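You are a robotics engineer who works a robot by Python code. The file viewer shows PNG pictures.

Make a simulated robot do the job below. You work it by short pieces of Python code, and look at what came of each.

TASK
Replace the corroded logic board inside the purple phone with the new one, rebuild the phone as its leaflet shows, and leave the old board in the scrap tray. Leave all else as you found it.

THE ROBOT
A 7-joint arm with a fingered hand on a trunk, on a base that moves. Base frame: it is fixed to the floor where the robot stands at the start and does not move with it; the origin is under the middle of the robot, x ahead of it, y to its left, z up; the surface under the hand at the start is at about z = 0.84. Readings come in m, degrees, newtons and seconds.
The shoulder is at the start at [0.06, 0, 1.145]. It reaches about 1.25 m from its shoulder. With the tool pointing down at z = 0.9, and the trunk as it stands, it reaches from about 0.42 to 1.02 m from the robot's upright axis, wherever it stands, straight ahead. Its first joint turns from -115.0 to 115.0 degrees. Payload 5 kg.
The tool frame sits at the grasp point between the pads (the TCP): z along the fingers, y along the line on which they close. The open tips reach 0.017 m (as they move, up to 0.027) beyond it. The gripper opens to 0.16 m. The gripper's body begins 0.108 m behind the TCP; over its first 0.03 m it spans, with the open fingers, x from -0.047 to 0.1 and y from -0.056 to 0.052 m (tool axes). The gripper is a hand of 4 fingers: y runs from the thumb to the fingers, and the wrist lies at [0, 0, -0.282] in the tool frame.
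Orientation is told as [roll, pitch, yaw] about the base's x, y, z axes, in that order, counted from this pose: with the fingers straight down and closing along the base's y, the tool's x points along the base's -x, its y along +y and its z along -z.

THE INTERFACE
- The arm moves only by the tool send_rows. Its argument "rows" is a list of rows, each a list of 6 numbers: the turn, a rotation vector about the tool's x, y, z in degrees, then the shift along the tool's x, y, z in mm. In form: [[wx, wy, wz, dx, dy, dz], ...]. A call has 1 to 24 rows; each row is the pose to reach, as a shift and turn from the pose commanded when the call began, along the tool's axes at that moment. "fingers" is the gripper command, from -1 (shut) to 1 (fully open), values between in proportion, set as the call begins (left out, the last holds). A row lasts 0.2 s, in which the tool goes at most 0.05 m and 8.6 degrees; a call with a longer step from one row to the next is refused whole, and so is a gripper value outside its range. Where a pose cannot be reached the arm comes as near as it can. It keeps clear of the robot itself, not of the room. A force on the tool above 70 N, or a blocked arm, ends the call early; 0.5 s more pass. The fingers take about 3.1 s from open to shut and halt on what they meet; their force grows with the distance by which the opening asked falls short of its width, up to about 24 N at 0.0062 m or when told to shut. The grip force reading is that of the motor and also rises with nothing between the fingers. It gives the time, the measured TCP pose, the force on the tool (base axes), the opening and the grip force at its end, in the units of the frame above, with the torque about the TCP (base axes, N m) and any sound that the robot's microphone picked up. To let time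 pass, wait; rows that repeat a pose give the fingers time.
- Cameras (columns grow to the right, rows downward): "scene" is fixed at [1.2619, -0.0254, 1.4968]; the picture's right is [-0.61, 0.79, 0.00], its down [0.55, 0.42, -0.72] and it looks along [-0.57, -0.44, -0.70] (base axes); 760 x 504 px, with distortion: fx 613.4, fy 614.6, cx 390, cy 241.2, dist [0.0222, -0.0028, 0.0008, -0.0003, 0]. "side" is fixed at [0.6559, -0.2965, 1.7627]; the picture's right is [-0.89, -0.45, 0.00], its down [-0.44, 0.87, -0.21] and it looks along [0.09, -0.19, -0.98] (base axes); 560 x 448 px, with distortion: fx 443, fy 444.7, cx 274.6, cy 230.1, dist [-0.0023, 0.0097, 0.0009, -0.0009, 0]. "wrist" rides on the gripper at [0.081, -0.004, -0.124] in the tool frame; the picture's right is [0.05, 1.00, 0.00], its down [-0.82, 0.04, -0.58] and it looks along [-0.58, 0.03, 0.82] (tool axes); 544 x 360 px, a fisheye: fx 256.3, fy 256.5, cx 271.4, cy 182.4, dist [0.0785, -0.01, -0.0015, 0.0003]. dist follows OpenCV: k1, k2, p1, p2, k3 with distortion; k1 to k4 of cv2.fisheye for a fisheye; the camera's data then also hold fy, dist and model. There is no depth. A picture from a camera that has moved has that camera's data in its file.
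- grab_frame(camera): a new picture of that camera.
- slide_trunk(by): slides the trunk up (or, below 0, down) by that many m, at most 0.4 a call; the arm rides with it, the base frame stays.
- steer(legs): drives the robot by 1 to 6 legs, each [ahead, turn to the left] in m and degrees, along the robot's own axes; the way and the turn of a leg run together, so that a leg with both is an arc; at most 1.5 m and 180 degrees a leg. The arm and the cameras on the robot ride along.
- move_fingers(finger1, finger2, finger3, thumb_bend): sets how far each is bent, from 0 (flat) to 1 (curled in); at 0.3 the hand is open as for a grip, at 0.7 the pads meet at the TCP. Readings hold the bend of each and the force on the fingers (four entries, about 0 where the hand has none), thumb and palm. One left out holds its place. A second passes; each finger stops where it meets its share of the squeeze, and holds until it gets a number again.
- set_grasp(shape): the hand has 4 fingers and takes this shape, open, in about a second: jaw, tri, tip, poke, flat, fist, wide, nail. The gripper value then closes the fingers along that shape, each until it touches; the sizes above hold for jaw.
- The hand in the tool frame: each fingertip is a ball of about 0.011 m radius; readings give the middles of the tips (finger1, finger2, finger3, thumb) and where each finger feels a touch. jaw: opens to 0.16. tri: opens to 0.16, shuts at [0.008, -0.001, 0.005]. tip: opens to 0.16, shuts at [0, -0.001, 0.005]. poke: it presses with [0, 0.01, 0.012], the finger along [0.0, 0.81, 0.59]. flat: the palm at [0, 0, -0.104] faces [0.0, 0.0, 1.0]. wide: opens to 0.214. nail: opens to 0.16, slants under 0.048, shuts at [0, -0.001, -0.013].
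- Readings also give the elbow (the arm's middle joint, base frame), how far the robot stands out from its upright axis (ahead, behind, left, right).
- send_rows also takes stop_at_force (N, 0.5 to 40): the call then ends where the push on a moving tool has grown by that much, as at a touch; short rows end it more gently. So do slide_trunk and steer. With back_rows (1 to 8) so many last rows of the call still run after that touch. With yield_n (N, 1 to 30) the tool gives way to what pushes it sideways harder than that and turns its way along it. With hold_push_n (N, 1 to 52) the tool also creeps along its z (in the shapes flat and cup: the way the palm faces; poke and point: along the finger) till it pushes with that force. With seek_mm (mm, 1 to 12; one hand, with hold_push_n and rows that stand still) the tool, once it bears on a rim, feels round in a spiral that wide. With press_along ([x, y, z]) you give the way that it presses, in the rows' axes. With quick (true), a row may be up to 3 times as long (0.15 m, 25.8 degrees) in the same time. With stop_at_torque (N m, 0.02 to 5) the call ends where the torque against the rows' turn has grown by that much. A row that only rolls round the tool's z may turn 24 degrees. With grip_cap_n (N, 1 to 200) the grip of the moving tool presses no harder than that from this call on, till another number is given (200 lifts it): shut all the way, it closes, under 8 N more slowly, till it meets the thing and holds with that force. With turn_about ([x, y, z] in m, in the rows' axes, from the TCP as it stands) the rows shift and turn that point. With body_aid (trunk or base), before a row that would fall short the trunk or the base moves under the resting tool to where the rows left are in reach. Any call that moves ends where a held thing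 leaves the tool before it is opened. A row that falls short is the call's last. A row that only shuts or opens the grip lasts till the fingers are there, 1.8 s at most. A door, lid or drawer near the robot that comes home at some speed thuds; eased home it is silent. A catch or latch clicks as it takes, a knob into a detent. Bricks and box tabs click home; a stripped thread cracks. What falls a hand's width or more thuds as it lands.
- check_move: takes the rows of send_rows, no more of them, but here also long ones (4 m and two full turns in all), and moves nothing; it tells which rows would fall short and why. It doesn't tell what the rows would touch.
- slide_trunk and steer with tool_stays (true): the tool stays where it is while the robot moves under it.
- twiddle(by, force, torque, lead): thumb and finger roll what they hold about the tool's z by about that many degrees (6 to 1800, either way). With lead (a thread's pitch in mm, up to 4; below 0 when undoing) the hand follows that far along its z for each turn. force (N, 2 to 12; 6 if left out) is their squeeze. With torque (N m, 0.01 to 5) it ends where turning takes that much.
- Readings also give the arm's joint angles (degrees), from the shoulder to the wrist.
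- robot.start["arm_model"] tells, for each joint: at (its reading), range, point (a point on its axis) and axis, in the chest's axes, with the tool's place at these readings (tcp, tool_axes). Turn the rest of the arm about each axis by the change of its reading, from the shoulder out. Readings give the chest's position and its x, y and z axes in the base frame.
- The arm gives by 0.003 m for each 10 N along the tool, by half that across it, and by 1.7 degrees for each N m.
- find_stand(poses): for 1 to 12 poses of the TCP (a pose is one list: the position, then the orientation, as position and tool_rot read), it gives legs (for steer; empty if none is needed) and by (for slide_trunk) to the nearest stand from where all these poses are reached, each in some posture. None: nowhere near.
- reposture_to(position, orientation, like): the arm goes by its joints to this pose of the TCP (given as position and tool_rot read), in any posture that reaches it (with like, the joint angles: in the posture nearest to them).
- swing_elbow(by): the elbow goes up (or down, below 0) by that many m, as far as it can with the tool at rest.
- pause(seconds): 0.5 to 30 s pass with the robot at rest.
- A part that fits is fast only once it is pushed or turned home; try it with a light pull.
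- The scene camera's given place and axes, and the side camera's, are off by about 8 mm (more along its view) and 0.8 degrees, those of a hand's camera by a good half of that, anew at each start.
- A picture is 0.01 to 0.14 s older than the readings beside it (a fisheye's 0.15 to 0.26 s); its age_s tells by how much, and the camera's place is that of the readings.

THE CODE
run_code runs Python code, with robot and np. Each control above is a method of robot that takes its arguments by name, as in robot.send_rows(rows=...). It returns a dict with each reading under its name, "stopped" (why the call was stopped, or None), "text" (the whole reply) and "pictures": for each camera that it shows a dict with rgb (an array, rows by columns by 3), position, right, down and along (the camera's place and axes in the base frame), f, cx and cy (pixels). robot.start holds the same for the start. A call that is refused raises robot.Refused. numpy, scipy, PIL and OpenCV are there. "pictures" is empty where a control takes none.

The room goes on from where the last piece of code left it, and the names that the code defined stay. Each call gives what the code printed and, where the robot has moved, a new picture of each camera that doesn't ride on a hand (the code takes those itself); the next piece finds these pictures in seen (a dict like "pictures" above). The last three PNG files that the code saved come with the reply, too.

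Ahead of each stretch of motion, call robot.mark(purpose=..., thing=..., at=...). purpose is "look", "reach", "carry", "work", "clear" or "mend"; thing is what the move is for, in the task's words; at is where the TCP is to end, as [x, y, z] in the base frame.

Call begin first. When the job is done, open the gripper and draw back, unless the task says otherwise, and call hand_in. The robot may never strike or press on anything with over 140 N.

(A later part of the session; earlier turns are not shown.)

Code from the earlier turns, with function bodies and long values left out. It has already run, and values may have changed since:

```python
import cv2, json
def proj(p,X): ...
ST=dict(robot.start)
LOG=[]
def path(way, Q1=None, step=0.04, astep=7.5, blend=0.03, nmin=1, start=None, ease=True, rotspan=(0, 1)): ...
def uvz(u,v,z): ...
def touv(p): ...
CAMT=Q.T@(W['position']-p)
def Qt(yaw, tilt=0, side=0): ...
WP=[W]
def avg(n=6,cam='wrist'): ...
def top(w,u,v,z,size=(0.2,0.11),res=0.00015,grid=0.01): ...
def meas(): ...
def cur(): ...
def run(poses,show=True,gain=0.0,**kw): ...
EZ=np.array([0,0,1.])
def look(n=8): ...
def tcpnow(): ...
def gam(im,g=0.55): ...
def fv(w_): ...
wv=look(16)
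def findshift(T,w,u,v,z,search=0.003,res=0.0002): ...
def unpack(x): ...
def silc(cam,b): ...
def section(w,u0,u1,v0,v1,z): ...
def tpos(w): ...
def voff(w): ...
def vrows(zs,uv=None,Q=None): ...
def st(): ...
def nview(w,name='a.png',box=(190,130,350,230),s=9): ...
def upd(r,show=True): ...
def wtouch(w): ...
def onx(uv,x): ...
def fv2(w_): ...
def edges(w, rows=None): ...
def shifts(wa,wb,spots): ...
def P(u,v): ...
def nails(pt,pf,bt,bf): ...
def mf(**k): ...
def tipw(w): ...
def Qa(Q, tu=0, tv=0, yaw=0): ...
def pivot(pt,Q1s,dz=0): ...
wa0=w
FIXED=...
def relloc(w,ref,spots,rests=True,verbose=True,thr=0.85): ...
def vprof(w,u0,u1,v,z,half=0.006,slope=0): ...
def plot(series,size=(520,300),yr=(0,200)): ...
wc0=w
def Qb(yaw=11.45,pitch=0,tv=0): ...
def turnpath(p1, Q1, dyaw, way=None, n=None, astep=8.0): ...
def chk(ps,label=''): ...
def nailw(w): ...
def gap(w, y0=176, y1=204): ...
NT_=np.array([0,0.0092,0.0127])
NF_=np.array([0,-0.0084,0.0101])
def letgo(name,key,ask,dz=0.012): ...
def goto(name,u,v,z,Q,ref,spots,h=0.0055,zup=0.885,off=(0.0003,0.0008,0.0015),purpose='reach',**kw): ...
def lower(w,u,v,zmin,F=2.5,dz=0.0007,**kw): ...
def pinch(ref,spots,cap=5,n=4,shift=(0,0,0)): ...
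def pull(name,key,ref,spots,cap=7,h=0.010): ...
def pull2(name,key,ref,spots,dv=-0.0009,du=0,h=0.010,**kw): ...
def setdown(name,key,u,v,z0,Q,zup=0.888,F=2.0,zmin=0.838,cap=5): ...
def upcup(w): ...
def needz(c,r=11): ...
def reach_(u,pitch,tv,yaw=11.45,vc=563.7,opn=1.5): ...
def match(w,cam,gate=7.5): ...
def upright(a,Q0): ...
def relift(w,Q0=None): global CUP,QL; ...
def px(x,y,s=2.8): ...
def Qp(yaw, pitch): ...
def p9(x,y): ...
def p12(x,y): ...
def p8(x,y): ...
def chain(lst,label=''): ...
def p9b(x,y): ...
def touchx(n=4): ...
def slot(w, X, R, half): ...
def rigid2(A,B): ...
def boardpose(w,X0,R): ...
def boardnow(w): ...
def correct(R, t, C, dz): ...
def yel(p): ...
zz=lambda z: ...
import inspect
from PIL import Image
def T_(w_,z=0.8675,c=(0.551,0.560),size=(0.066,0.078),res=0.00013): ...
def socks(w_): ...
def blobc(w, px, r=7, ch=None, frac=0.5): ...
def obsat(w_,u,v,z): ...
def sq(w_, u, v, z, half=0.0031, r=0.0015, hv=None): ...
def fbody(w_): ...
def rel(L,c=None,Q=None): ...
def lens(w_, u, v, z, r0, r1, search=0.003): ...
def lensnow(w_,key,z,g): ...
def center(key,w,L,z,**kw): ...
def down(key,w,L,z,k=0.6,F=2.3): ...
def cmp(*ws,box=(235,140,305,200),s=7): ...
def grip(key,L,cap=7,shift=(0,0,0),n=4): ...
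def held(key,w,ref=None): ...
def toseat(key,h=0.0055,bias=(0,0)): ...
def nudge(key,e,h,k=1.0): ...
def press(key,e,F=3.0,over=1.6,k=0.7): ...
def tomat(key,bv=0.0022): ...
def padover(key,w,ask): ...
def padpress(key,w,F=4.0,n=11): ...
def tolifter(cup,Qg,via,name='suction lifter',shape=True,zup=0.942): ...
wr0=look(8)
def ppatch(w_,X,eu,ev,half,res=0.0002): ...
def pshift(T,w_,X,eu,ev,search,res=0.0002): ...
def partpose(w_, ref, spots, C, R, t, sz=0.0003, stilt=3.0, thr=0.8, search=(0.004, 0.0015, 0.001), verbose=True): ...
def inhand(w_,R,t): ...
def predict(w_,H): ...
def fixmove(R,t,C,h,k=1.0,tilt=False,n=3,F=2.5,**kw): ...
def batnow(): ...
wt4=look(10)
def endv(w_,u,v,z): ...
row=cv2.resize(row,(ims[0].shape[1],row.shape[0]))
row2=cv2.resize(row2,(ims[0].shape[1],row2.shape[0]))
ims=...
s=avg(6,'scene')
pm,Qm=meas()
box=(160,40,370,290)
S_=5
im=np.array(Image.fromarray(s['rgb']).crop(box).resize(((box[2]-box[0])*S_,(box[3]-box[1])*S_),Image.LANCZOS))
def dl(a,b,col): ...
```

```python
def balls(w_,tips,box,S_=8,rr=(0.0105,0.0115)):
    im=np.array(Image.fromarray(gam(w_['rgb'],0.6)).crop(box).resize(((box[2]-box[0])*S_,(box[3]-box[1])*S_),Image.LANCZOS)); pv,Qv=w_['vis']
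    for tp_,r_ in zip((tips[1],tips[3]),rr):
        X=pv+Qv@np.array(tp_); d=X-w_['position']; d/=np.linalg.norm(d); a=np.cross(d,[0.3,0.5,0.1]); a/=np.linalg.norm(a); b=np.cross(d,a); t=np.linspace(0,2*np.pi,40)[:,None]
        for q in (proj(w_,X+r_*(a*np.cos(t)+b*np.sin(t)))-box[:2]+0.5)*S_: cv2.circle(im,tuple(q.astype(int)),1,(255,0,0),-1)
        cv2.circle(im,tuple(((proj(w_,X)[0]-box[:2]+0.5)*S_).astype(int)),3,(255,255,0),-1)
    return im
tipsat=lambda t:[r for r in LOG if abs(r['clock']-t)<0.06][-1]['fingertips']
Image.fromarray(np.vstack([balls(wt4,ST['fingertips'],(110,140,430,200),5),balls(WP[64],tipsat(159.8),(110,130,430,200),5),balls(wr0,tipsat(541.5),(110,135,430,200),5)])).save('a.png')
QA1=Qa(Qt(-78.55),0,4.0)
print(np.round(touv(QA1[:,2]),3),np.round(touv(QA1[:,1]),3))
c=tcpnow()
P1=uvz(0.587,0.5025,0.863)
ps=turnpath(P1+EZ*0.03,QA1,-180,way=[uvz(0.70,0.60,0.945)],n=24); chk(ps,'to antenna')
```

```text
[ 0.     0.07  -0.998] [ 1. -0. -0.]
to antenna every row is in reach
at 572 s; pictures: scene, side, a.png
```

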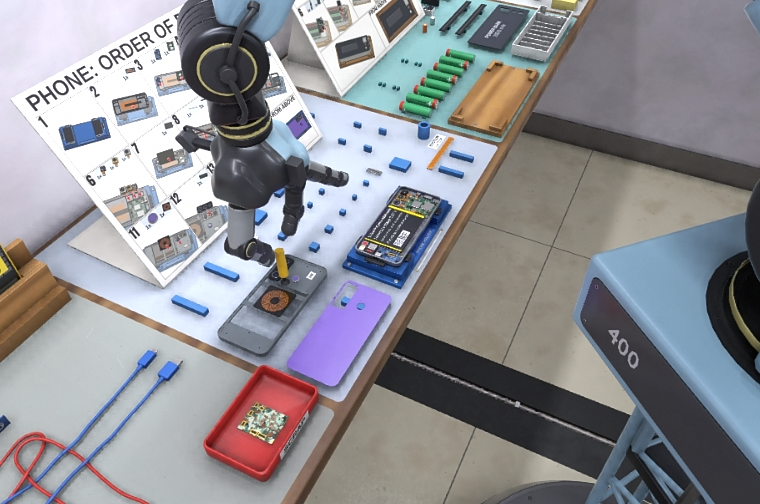

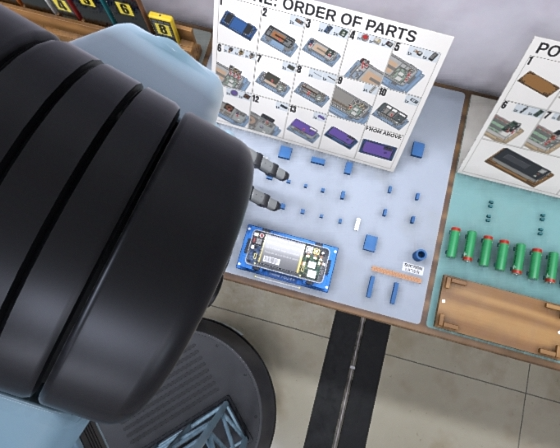

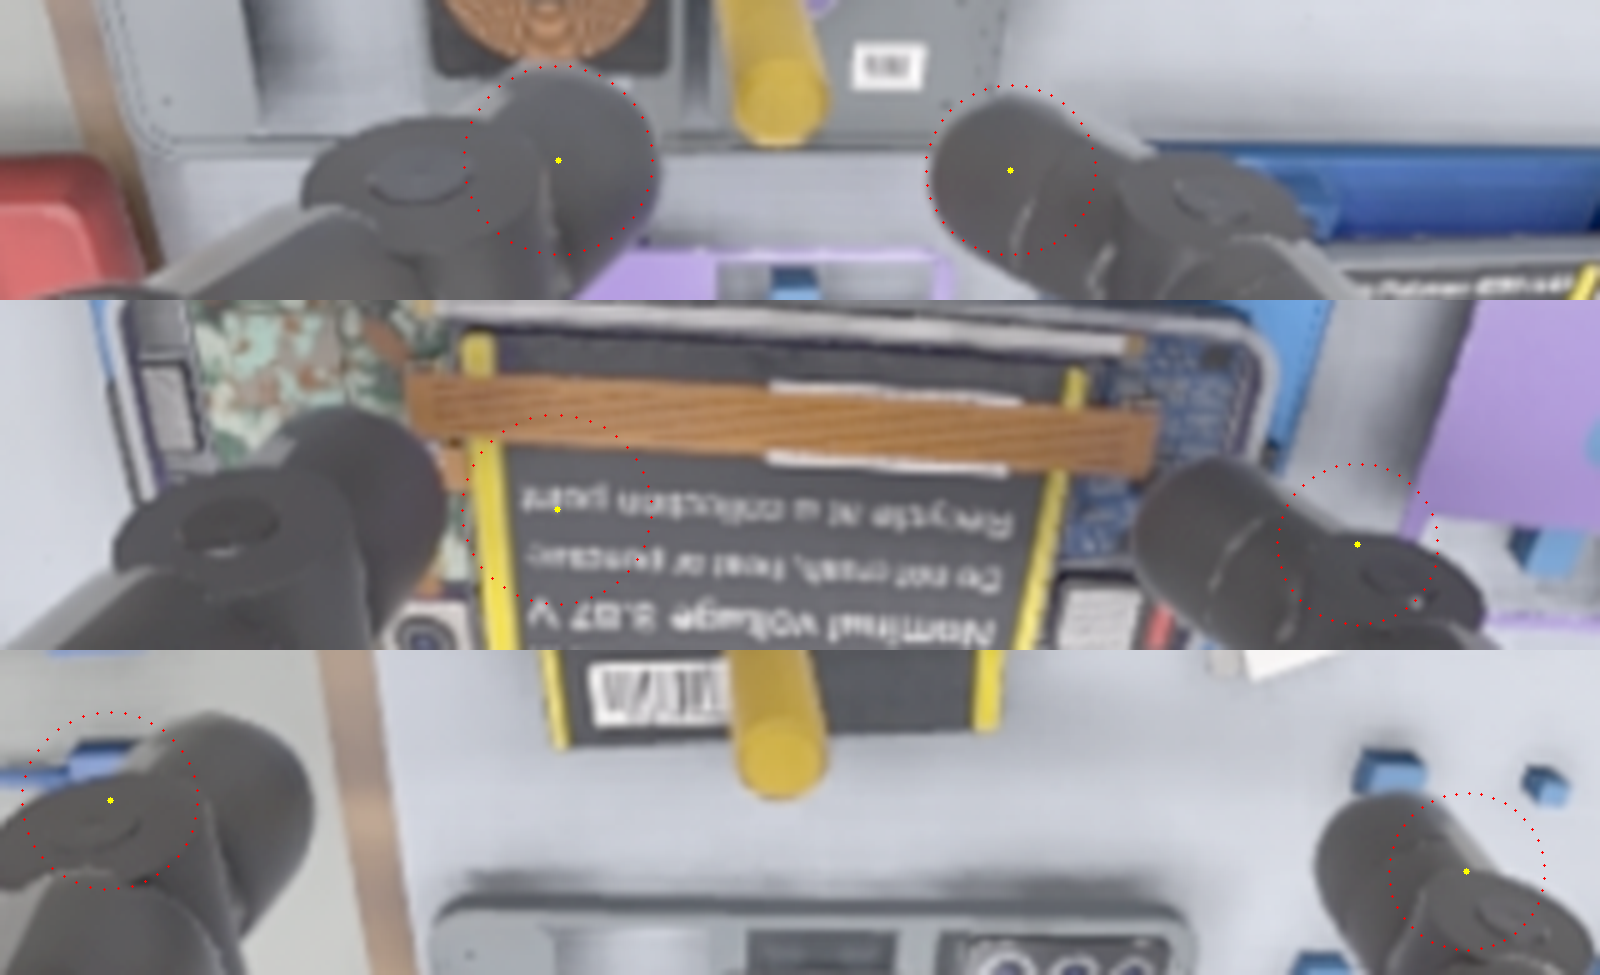

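```python
QA1=Qa(Qt(-78.55),0,5.0); print(np.round(touv(QA1[:,2]),3))
NTH=np.array([0,-0.0040,0.0145]); NFI=np.array([0,0.0037,0.0122])
def nailsw(w_):
    pv,Qv=w_['vis']; a=touv(pv+Qv@(np.array(ST['fingertips'][3])*[0,1,1]+NTH)); b=touv(pv+Qv@(np.array(ST['fingertips'][1])*[0,1,1]+NFI)); print('   nail tips: thumb',(a*1000).round(1),'finger',(b*1000).round(1)); return a,b
gA=np.array([0.5870,0.5012,0.8615]); robot.mark(purpose='reach',thing='antenna',at=list(uvz(*gA)))
mf(finger2=0.40,thumb_bend=0.635)
c=tcpnow(); ps=turnpath(uvz(gA[0],gA[1],0.900),QA1,-180,way=[uvz(c[0]-0.02,c[1]-0.02,0.955),uvz(0.62,0.53,0.930)],n=26)
ps+=path([uvz(gA[0],gA[1],0.873)],QA1,step=0.008,start=ps[-1]); chk(ps[:24]); run(ps+ps[-1:]); st(); print(ST['joint angles'])
wa1=look(10); relloc(wa1,WP[82],FIXED); nailsw(wa1)
Image.fromarray(np.vstack([gam(top(wa1,0.61,0.507,0.8425,(0.125,0.04),0.00008),0.8),np.array(Image.fromarray(gam(wa1['rgb'],0.8)).crop((150,70,470,230)).resize((1562,781),Image.LANCZOS))])).save('a.png')
```

```text
[ 0.     0.087 -0.996]
t 572.8 cup [770.7 661.6 937.6] rot [5.4, -0.6, 101.3] Fuv [-0.2  1.  -0.7] T [0.02, 0.03, -0.01] w 0.1376 stop None
   >> mean force: [0.05, -0.13, 0.32]
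   tips [0.0006, 0.066, 0.0075] [0.0001, -0.0257, 0.0033] touch None ff [0.0, 0.1, 0.0, 0.0, 0.0, 0.1] 0.0 bend [0.03, 0.42, 0.03, 0.64] idle [0.0302, 0.1221, -0.0127]
 every row is in reach
t 578.1 cup [593.3 503.5 902.7] rot [0.8, -4.5, -66.8] Fuv [-0.  -0.3  0.2] T [-0.02, -0.01, -0.05] w 0.1378 stop None
   meas-cmd [ 1.1 -2.2 -2. ]
t 579.9 cup [587.9 498.4 870.8] rot [0.4, -4.8, -78.8] Fuv [-0.3  0.3 -0.3] T [0.0, -0.02, 0.04] w 0.1382 stop None
   meas-cmd [ 0.9 -2.8 -2.2]
   tips [0.0007, 0.0705, 0.0062] [0.0001, -0.0257, 0.0033] touch None ff [0.0, 0.1, 0.0, 0.0, 0.0, 0.1] 0.1 bend [0.02, 0.4, 0.02, 0.64] idle [0.0303, 0.1228, -0.0124]
[88.6, 42.4, 6.3, 132.7, 141.8, -1.9, 90.1]
  loc n=12+0 rms 1.23 cmd [587.  501.2 873. ] vis-cmd [ 1.94 -1.76 -0.21] [ 0.26 -0.38 -0.39]
  rel n=11+5 rms 1.53 tcp [588.58 499.89 872.8 ] vis-cmd [ 1.58 -1.31 -0.2 ] [ 0.34 -0.4  -0.31]
   nail tips: thumb [559.  501.2 854.8] finger [662.9 501.8 855.1]
at 580 s; pictures: scene, side, a.png
```

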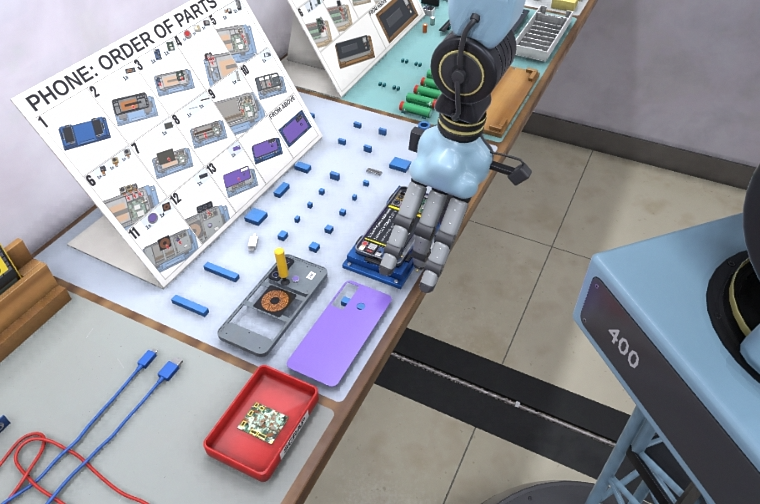

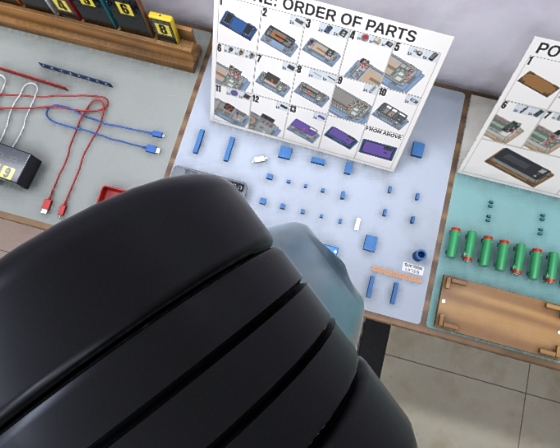

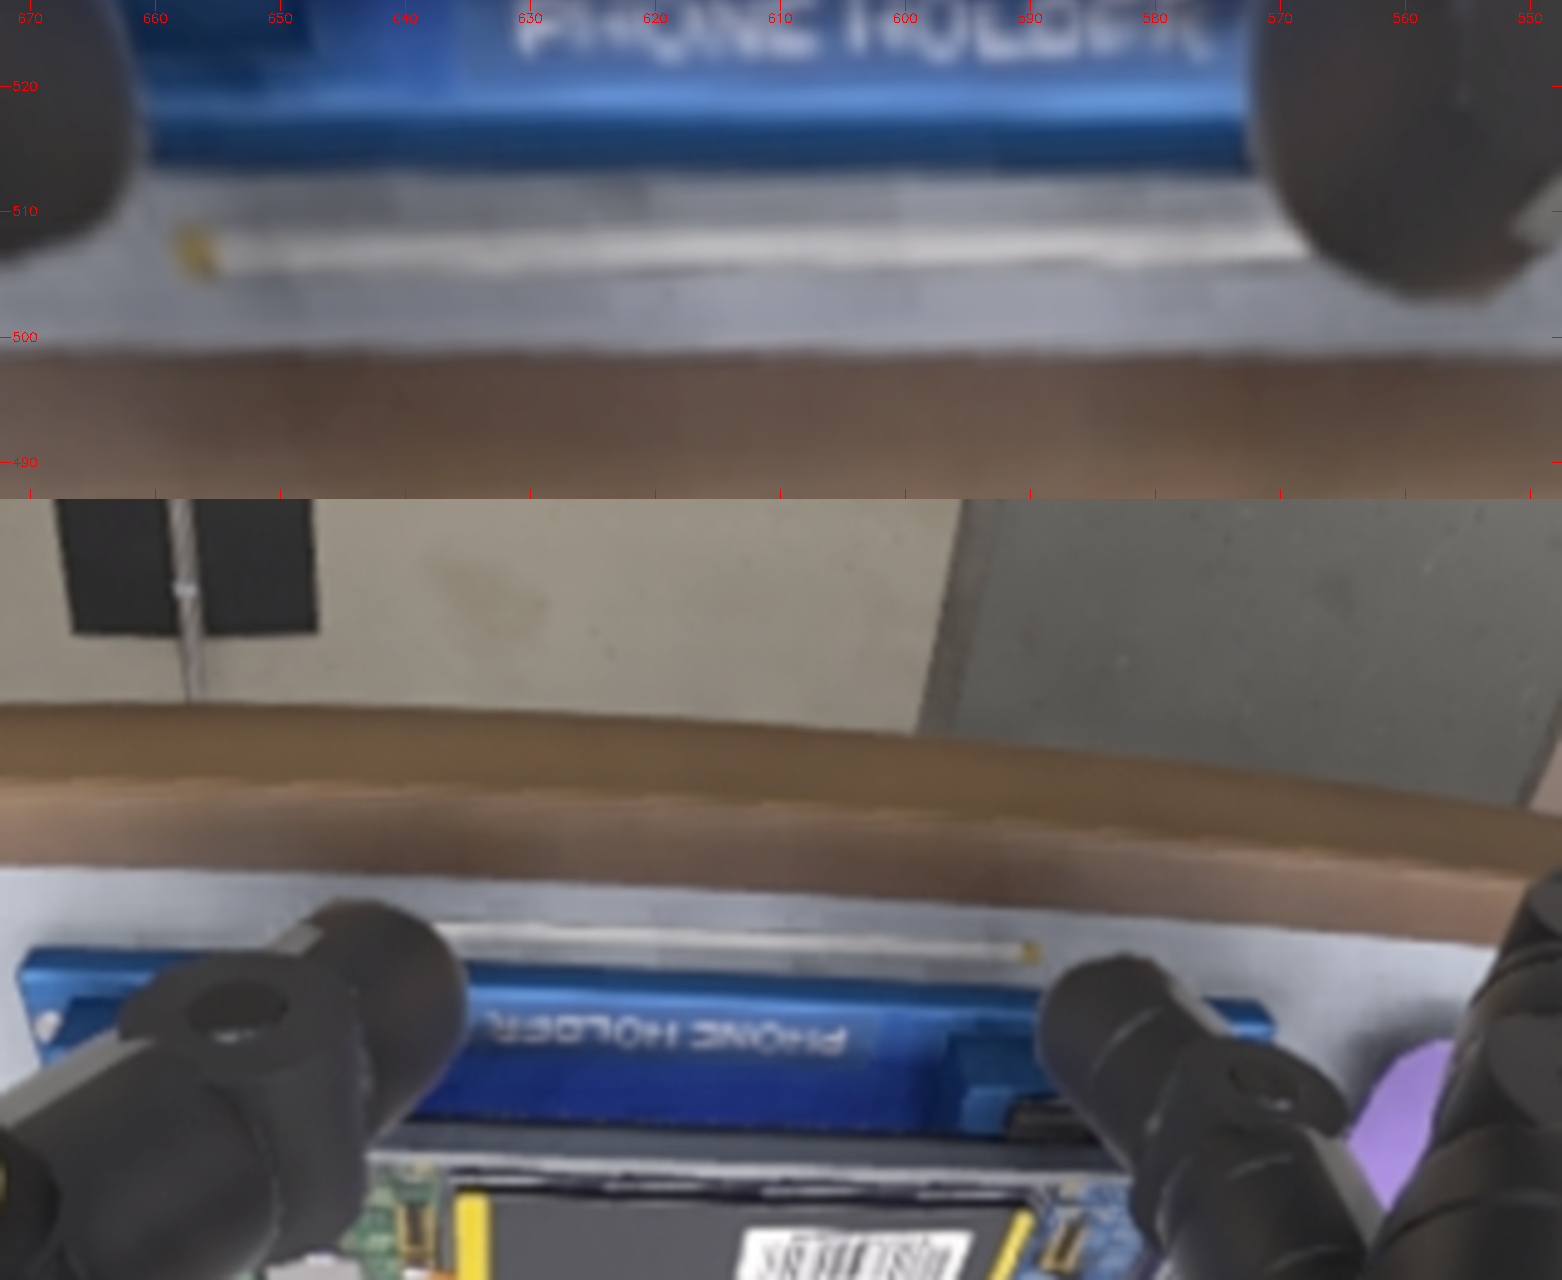

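```python
r=run(rel([(-0.8,0.7,-2),(-1.5,1.4,-4.5),(-1.5,1.4,-7),(-1.5,1.4,-9),(-1.5,1.4,-10.2),(-1.5,1.4,-10.2)]),stop_at_force=2.4); st()
def alook(ref=None,show=True):
    w=look(10); relloc(w,ref or wa1,FIXED); nailsw(w); wtouch(w)
    if show: Image.fromarray(np.array(Image.fromarray(gam(w['rgb'],0.7)).crop((200,120,420,210)).resize((1540,630),Image.LANCZOS))).save('a.png')
    return w
wa2=alook()
```

```text
t 581.3 cup [586.6 501.3 862.2] rot [0.4, -4.8, -78.7] Fuv [-0.7 -1.3  0.6] T [-0.01, 0.0, 0.01] w 0.1383 stop None
   meas-cmd [ 1.1 -1.3 -0.6]
   tips [0.0007, 0.0705, 0.0062] [0.0001, -0.0257, 0.0033] touch None ff [0.1, 0.1, 0.1, 0.1, 0.0, 0.0] 0.2 bend [0.02, 0.4, 0.02, 0.64] idle [0.0303, 0.1228, -0.0124]
  loc n=10+0 rms 0.67 cmd [585.5 502.6 862.8] vis-cmd [ 2.1  -1.1  -0.75] [ 0.33 -0.28 -0.23]
  rel n=10+7 rms 1.14 tcp [587.63 501.28 862.06] vis-cmd [ 2.13 -1.32 -0.74] [ 0.35 -0.34 -0.29]
   nail tips: thumb [558.1 502.6 844.1] finger [662.  503.2 844.2]
at 581 s; pictures: scene, side, a.png
```

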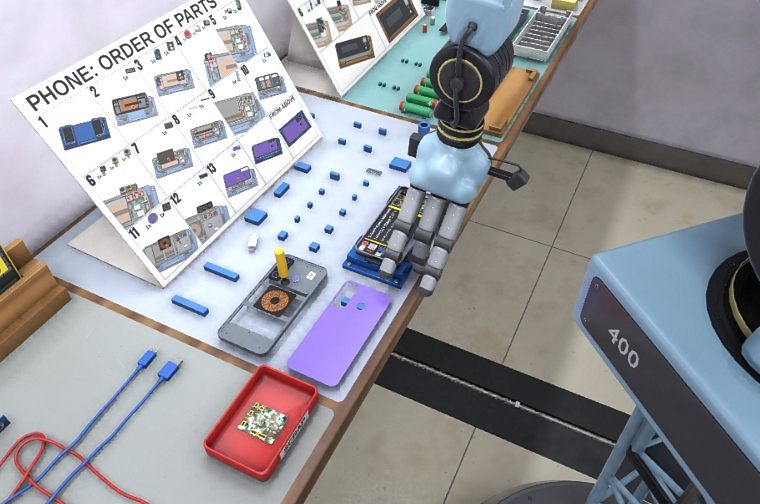

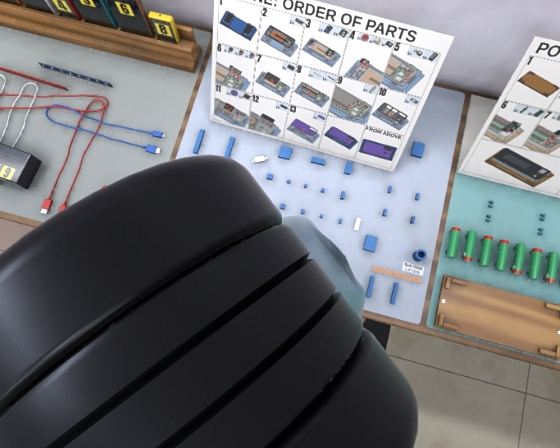

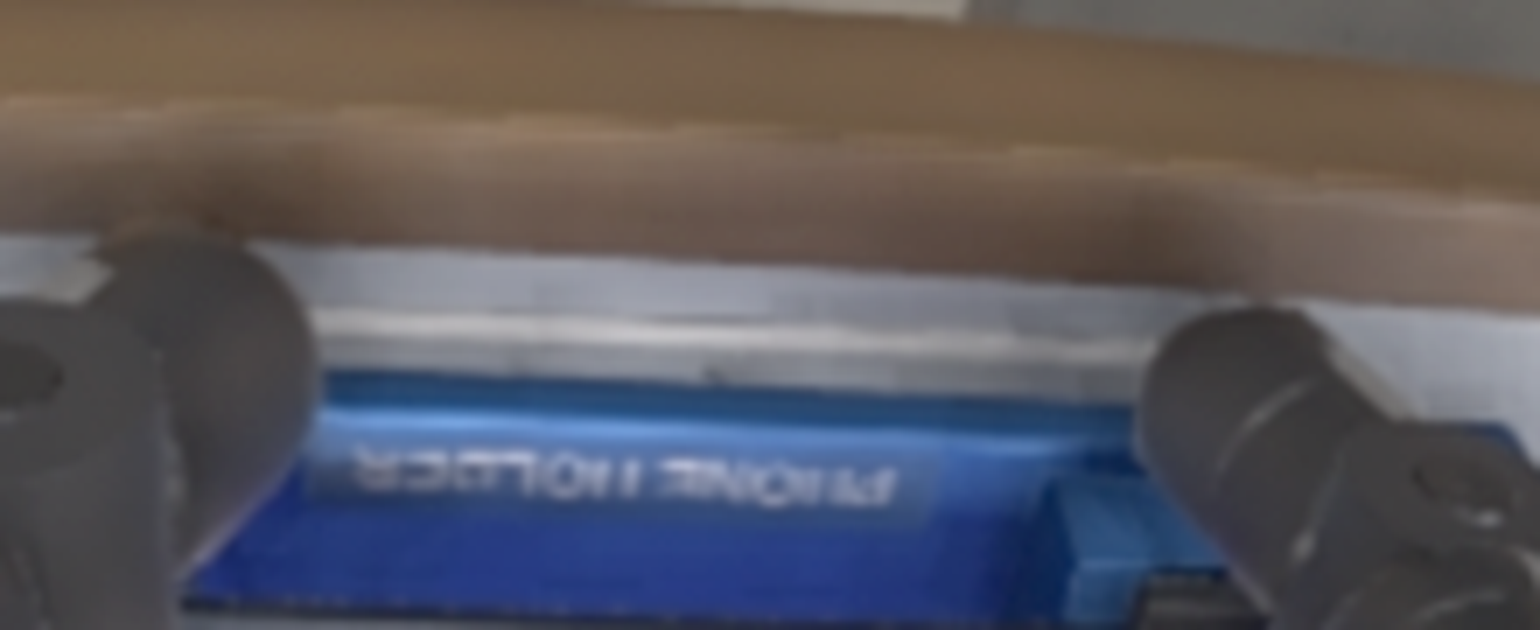

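```python
r=run(rel([(-0.5,0.2,-0.4*(i+1)) for i in range(9)]),stop_at_force=2.2); st(); wa3=alook()
```

```text
t 583.5 cup [586.6 501.  860.5] rot [0.4, -4.7, -78.7] Fuv [0.2 0.1 0.2] T [-0.05, 0.01, -0.01] w 0.1391 stop stopped in row 8: the force on the tool changed by as much as was asked; the commanded pose now lies on the row's line, as far along as the tool got
   >> stopped in row 8: the force on the tool changed by as much as was asked; the commanded pose now lies on the row's line, as far along as the tool got
   tips [0.0007, 0.0705, 0.0062] [0.0004, -0.027, 0.0044] touch [None, None, None, [0.0076, -0.0305, 0.0178]] ff [0.1, 0.0, 0.0, 0.0, 0.4, 0.1] 0.0 bend [0.02, 0.4, 0.02, 0.63] idle [0.0303, 0.1228, -0.0124]
  loc n=10+0 rms 0.66 cmd [585.  502.8 860.5] vis-cmd [ 0.92 -1.35 -0.61] [ 0.41 -0.25 -0.18]
  rel n=10+7 rms 0.89 tcp [586.17 501.06 859.85] vis-cmd [ 1.17 -1.74 -0.65] [ 0.36 -0.21 -0.28]
   nail tips: thumb [555.3 502.4 840.9] finger [660.5 502.9 841.9]
    contact [555.8 494.8 841.3]
at 583 s; pictures: scene, side, a.png
```

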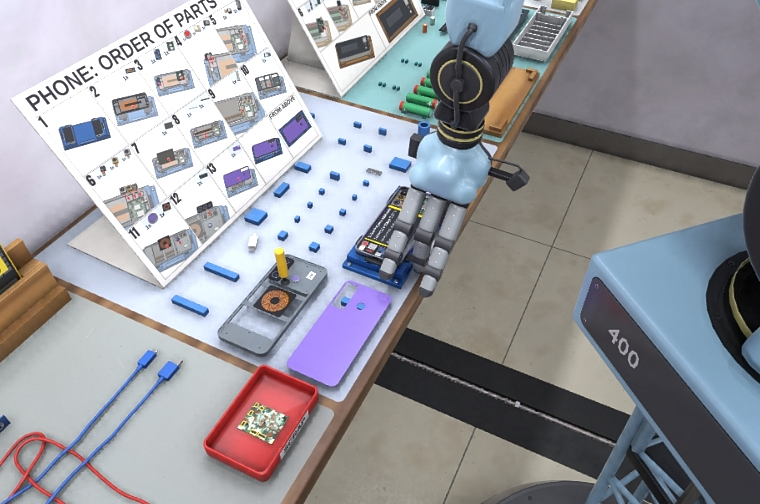

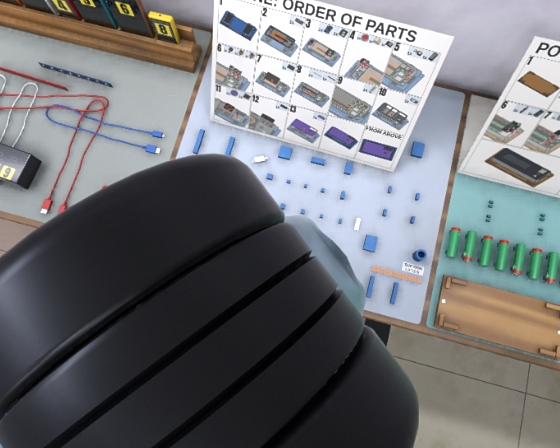

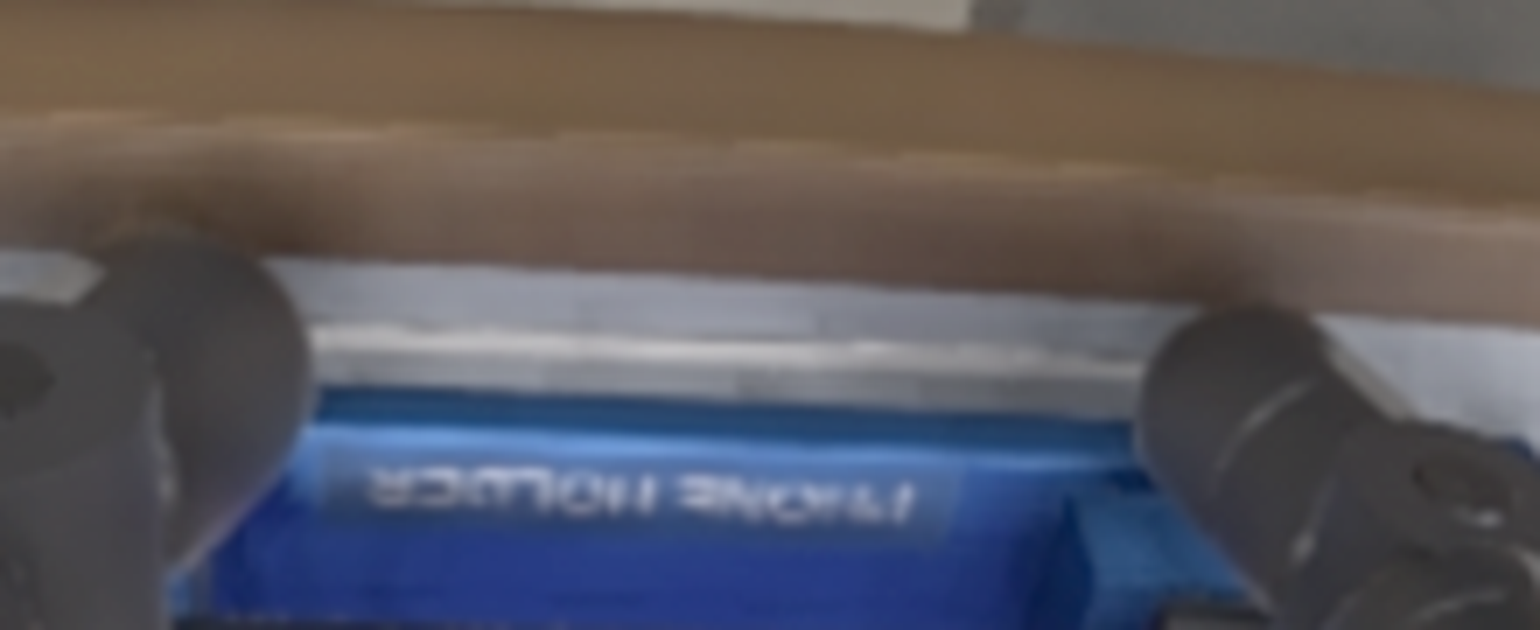

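```python
r=run(rel([(0.7,0.1,0.45),(1.0,0.2,0.5)])); st()
mf(finger2=0.428,thumb_bend=0.660); wa4=alook()
```

```text
t 584.2 cup [587.6 501.7 859.4] rot [0.4, -4.7, -78.7] Fuv [-0.2 -0.6  0.6] T [0.02, -0.03, -0.01] w 0.1386 stop None
   meas-cmd [ 1.6 -1.3 -1.6]
   tips [0.0007, 0.0705, 0.0062] [0.0004, -0.027, 0.0044] touch None ff [0.1, 0.0, 0.0, 0.0, 0.0, 0.1] 0.1 bend [0.02, 0.4, 0.02, 0.63] idle [0.0303, 0.1228, -0.0124]
t 585.1 cup [587.7 501.8 859.5] rot [0.4, -4.7, -78.7] Fuv [-0.2  0.3  0.6] T [0.01, -0.01, 0.0] w 0.1325 stop None
   >> mean force: [0.14, -0.25, 0.26]
   tips [-0.0004, 0.0671, 0.0065] [0.0, -0.0202, 0.0044] touch None ff [0.1, 0.1, 0.0, 0.1, 0.3, 0.0] 0.1 bend [0.02, 0.42, 0.02, 0.66] idle [0.0303, 0.1228, -0.0124]
  loc n=10+0 rms 0.80 cmd [586. 503. 861.] vis-cmd [ 0.95 -1.65 -1.32] [ 0.33 -0.27 -0.22]
  rel n=10+7 rms 0.72 tcp [587.12 500.93 859.69] vis-cmd [ 1.12 -2.07 -1.31] [ 0.31 -0.3  -0.3 ]
   nail tips: thumb [563.  502.4 840.7] finger [658.  502.9 841.5]
at 585 s; pictures: scene, side, a.png
```

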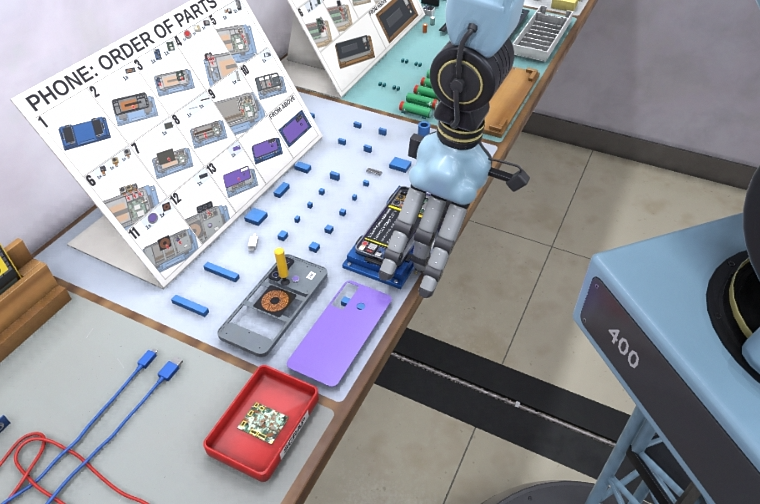

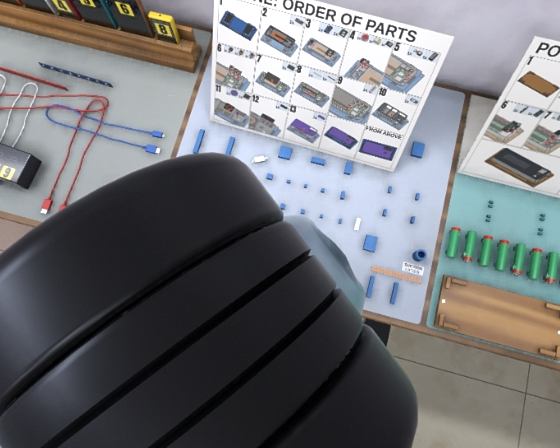

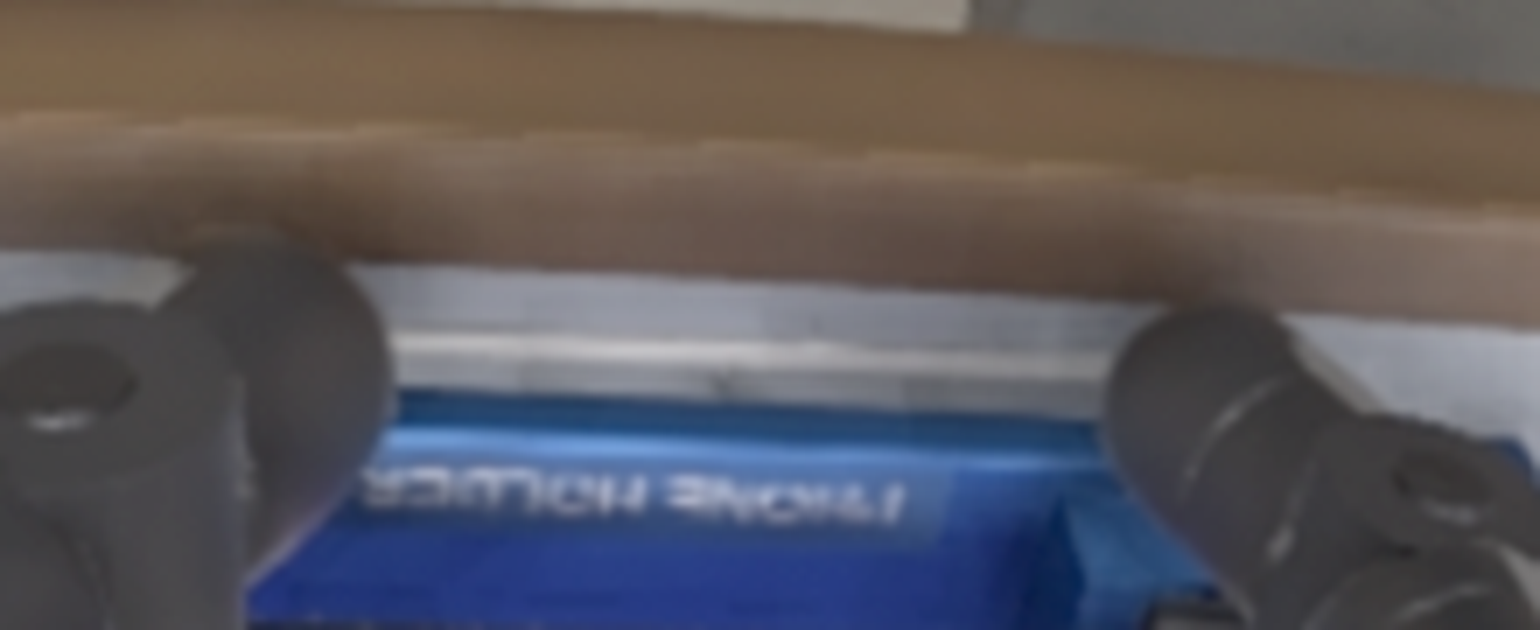

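```python
robot.mark(purpose='mend',thing='antenna',at=list(uvz(0.587,0.5015,0.860)))
mf(finger2=0.372,thumb_bend=0.632)
Q=cur()[1]; ps=pivot([0,0.022,0.0185],[Qa(Q,0,-1.7),Qa(Q,0,-3.4),Qa(Q,0,-5.0)]); dv_=uvz(0,-0.0009,0.0010)-uvz(0,0,0)
ps=[(p+dv_*min(1,(i+1)/2),Q_) for i,(p,Q_) in enumerate(ps)]; r=run(ps+ps[-1:],stop_at_force=2.5); st(); wa5=alook()
Image.fromarray(np.vstack([gam(top(w_,0.61,0.507,0.8425,(0.125,0.022),0.00008),0.8) for w_ in (wa1,wa5)])).save('b.png')
```

```text
t 586.0 cup [587.6 501.8 859.5] rot [0.4, -4.7, -78.7] Fuv [-0.3 -1.3 -0.6] T [-0.03, -0.04, -0.02] w 0.1386 stop None
   >> mean force: [0.3, 0.31, 0.07]
   tips [-0.0007, 0.0763, 0.0065] [-0.0002, -0.026, 0.0041] touch None ff [0.0, 0.0, 0.1, 0.0, 0.1, 0.1] 0.2 bend [0.02, 0.37, 0.02, 0.63] idle [0.0303, 0.1228, -0.0124]
t 587.0 cup [586.4 502.8 861.4] rot [0.2, 0.1, -78.8] Fuv [ 0.4 -0.  -0.2] T [0.0, 0.02, 0.0] w 0.1385 stop None
   meas-cmd [ 0.4 -0.9 -0.7]
   tips [-0.0007, 0.0763, 0.0065] [-0.0002, -0.026, 0.0041] touch None ff [0.1, 0.0, 0.1, 0.1, 0.1, 0.1] 0.1 bend [0.02, 0.37, 0.01, 0.63] idle [0.0303, 0.1228, -0.0124]
  loc n=10+0 rms 0.83 cmd [586.  503.7 862.1] vis-cmd [ 0.04 -2.42 -0.56] [-0.29 -0.31 -0.17]
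  rel n=10+7 rms 1.03 tcp [586.24 500.73 861.39] vis-cmd [ 0.24 -2.99 -0.68] [-0.38 -0.34 -0.27]
   nail tips: thumb [556.3 500.7 842.7] finger [666.3 501.2 843.1]
at 587 s; pictures: scene, side, a.png, b.png
```

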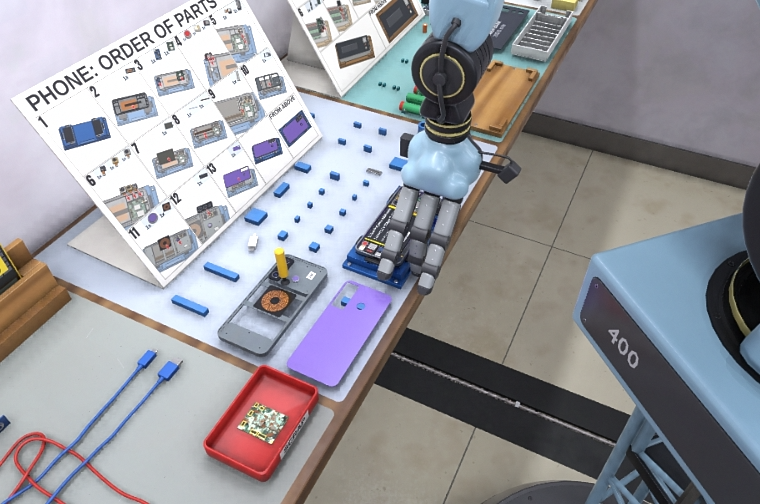

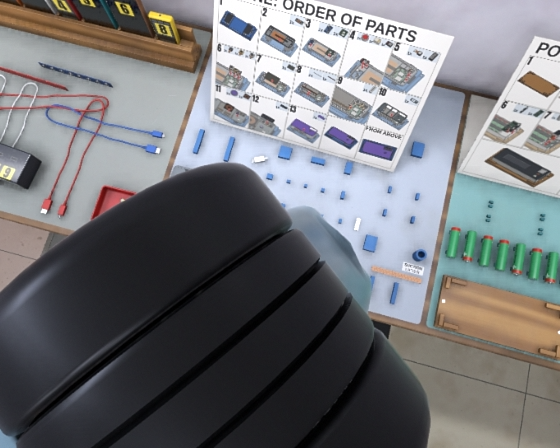

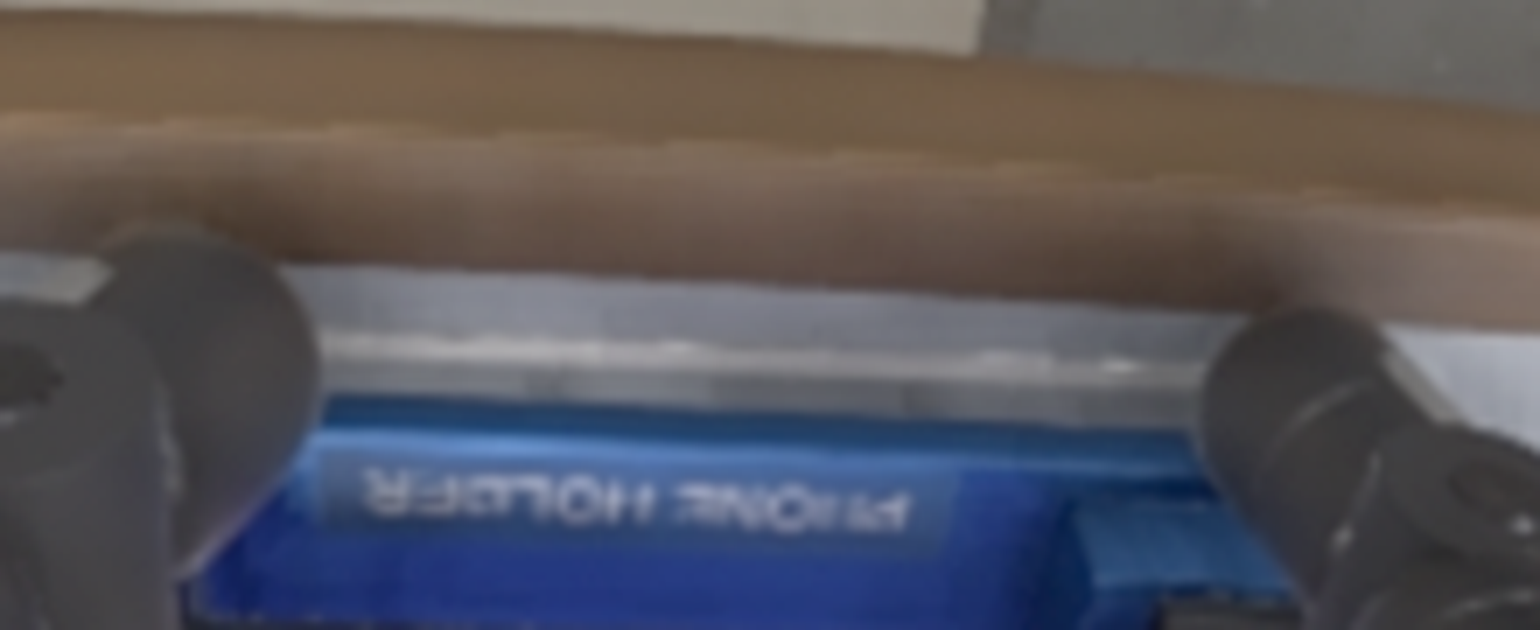

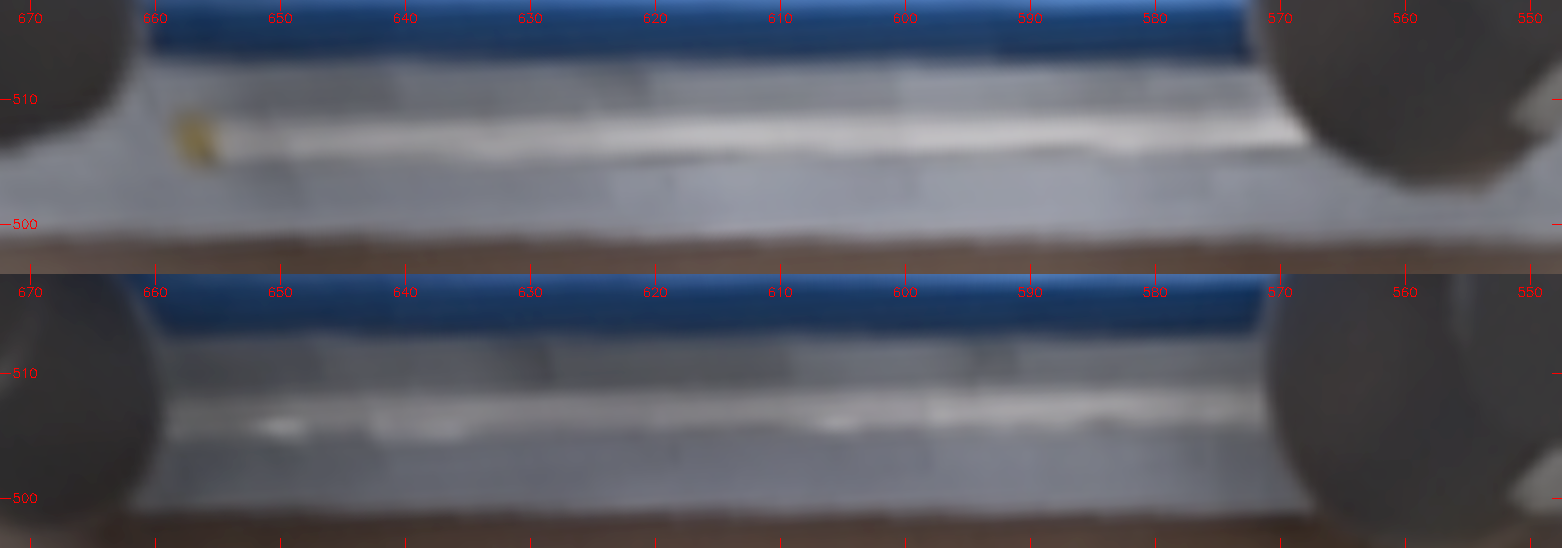

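```python
Q=cur()[1]; ps=pivot([0,0.022,0.0185],[Qa(Q,-0.3),Qa(Q,-0.6)]); dv_=uvz(0.0045,0.0008,0.0005)-uvz(0,0,0)
ps=[(p+dv_*min(1,(i+1)/2),Q_) for i,(p,Q_) in enumerate(ps)]; r=run(ps+ps[-1:]*2,stop_at_force=2.5); st(); wa6=alook()
Image.fromarray(np.vstack([gam(top(w_,0.615,0.507,0.8425,(0.125,0.022),0.00008),0.7) for w_ in (wa1,wa6)])).save('b.png')
```

```text
t 588.0 cup [592.  502.3 862.4] rot [-0.3, 0.3, -78.7] Fuv [-0.5  0.1 -0.5] T [0.03, 0.01, -0.02] w 0.1389 stop None
   >> mean force: [-0.34, 0.08, 0.56]
   meas-cmd [ 1.3 -2.2 -0.4]
   tips [-0.0007, 0.0763, 0.0065] [-0.0002, -0.026, 0.0041] touch None ff [0.1, 0.1, 0.0, 0.1, 0.1, 0.0] 0.1 bend [0.02, 0.37, 0.01, 0.63] idle [0.0306, 0.123, -0.0137]
  loc n=11+0 rms 1.01 cmd [590.7 504.5 862.8] vis-cmd [ 0.94 -2.2  -0.98] [ 0.22 -0.26 -0.27]
  rel n=11+8 rms 1.42 tcp [591.62 502.59 861.93] vis-cmd [ 0.92 -1.92 -0.87] [ 0.31 -0.3  -0.28]
   nail tips: thumb [561.5 502.4 843.5] finger [671.5 502.9 842.9]
at 588 s; pictures: scene, side, a.png, b.png
```

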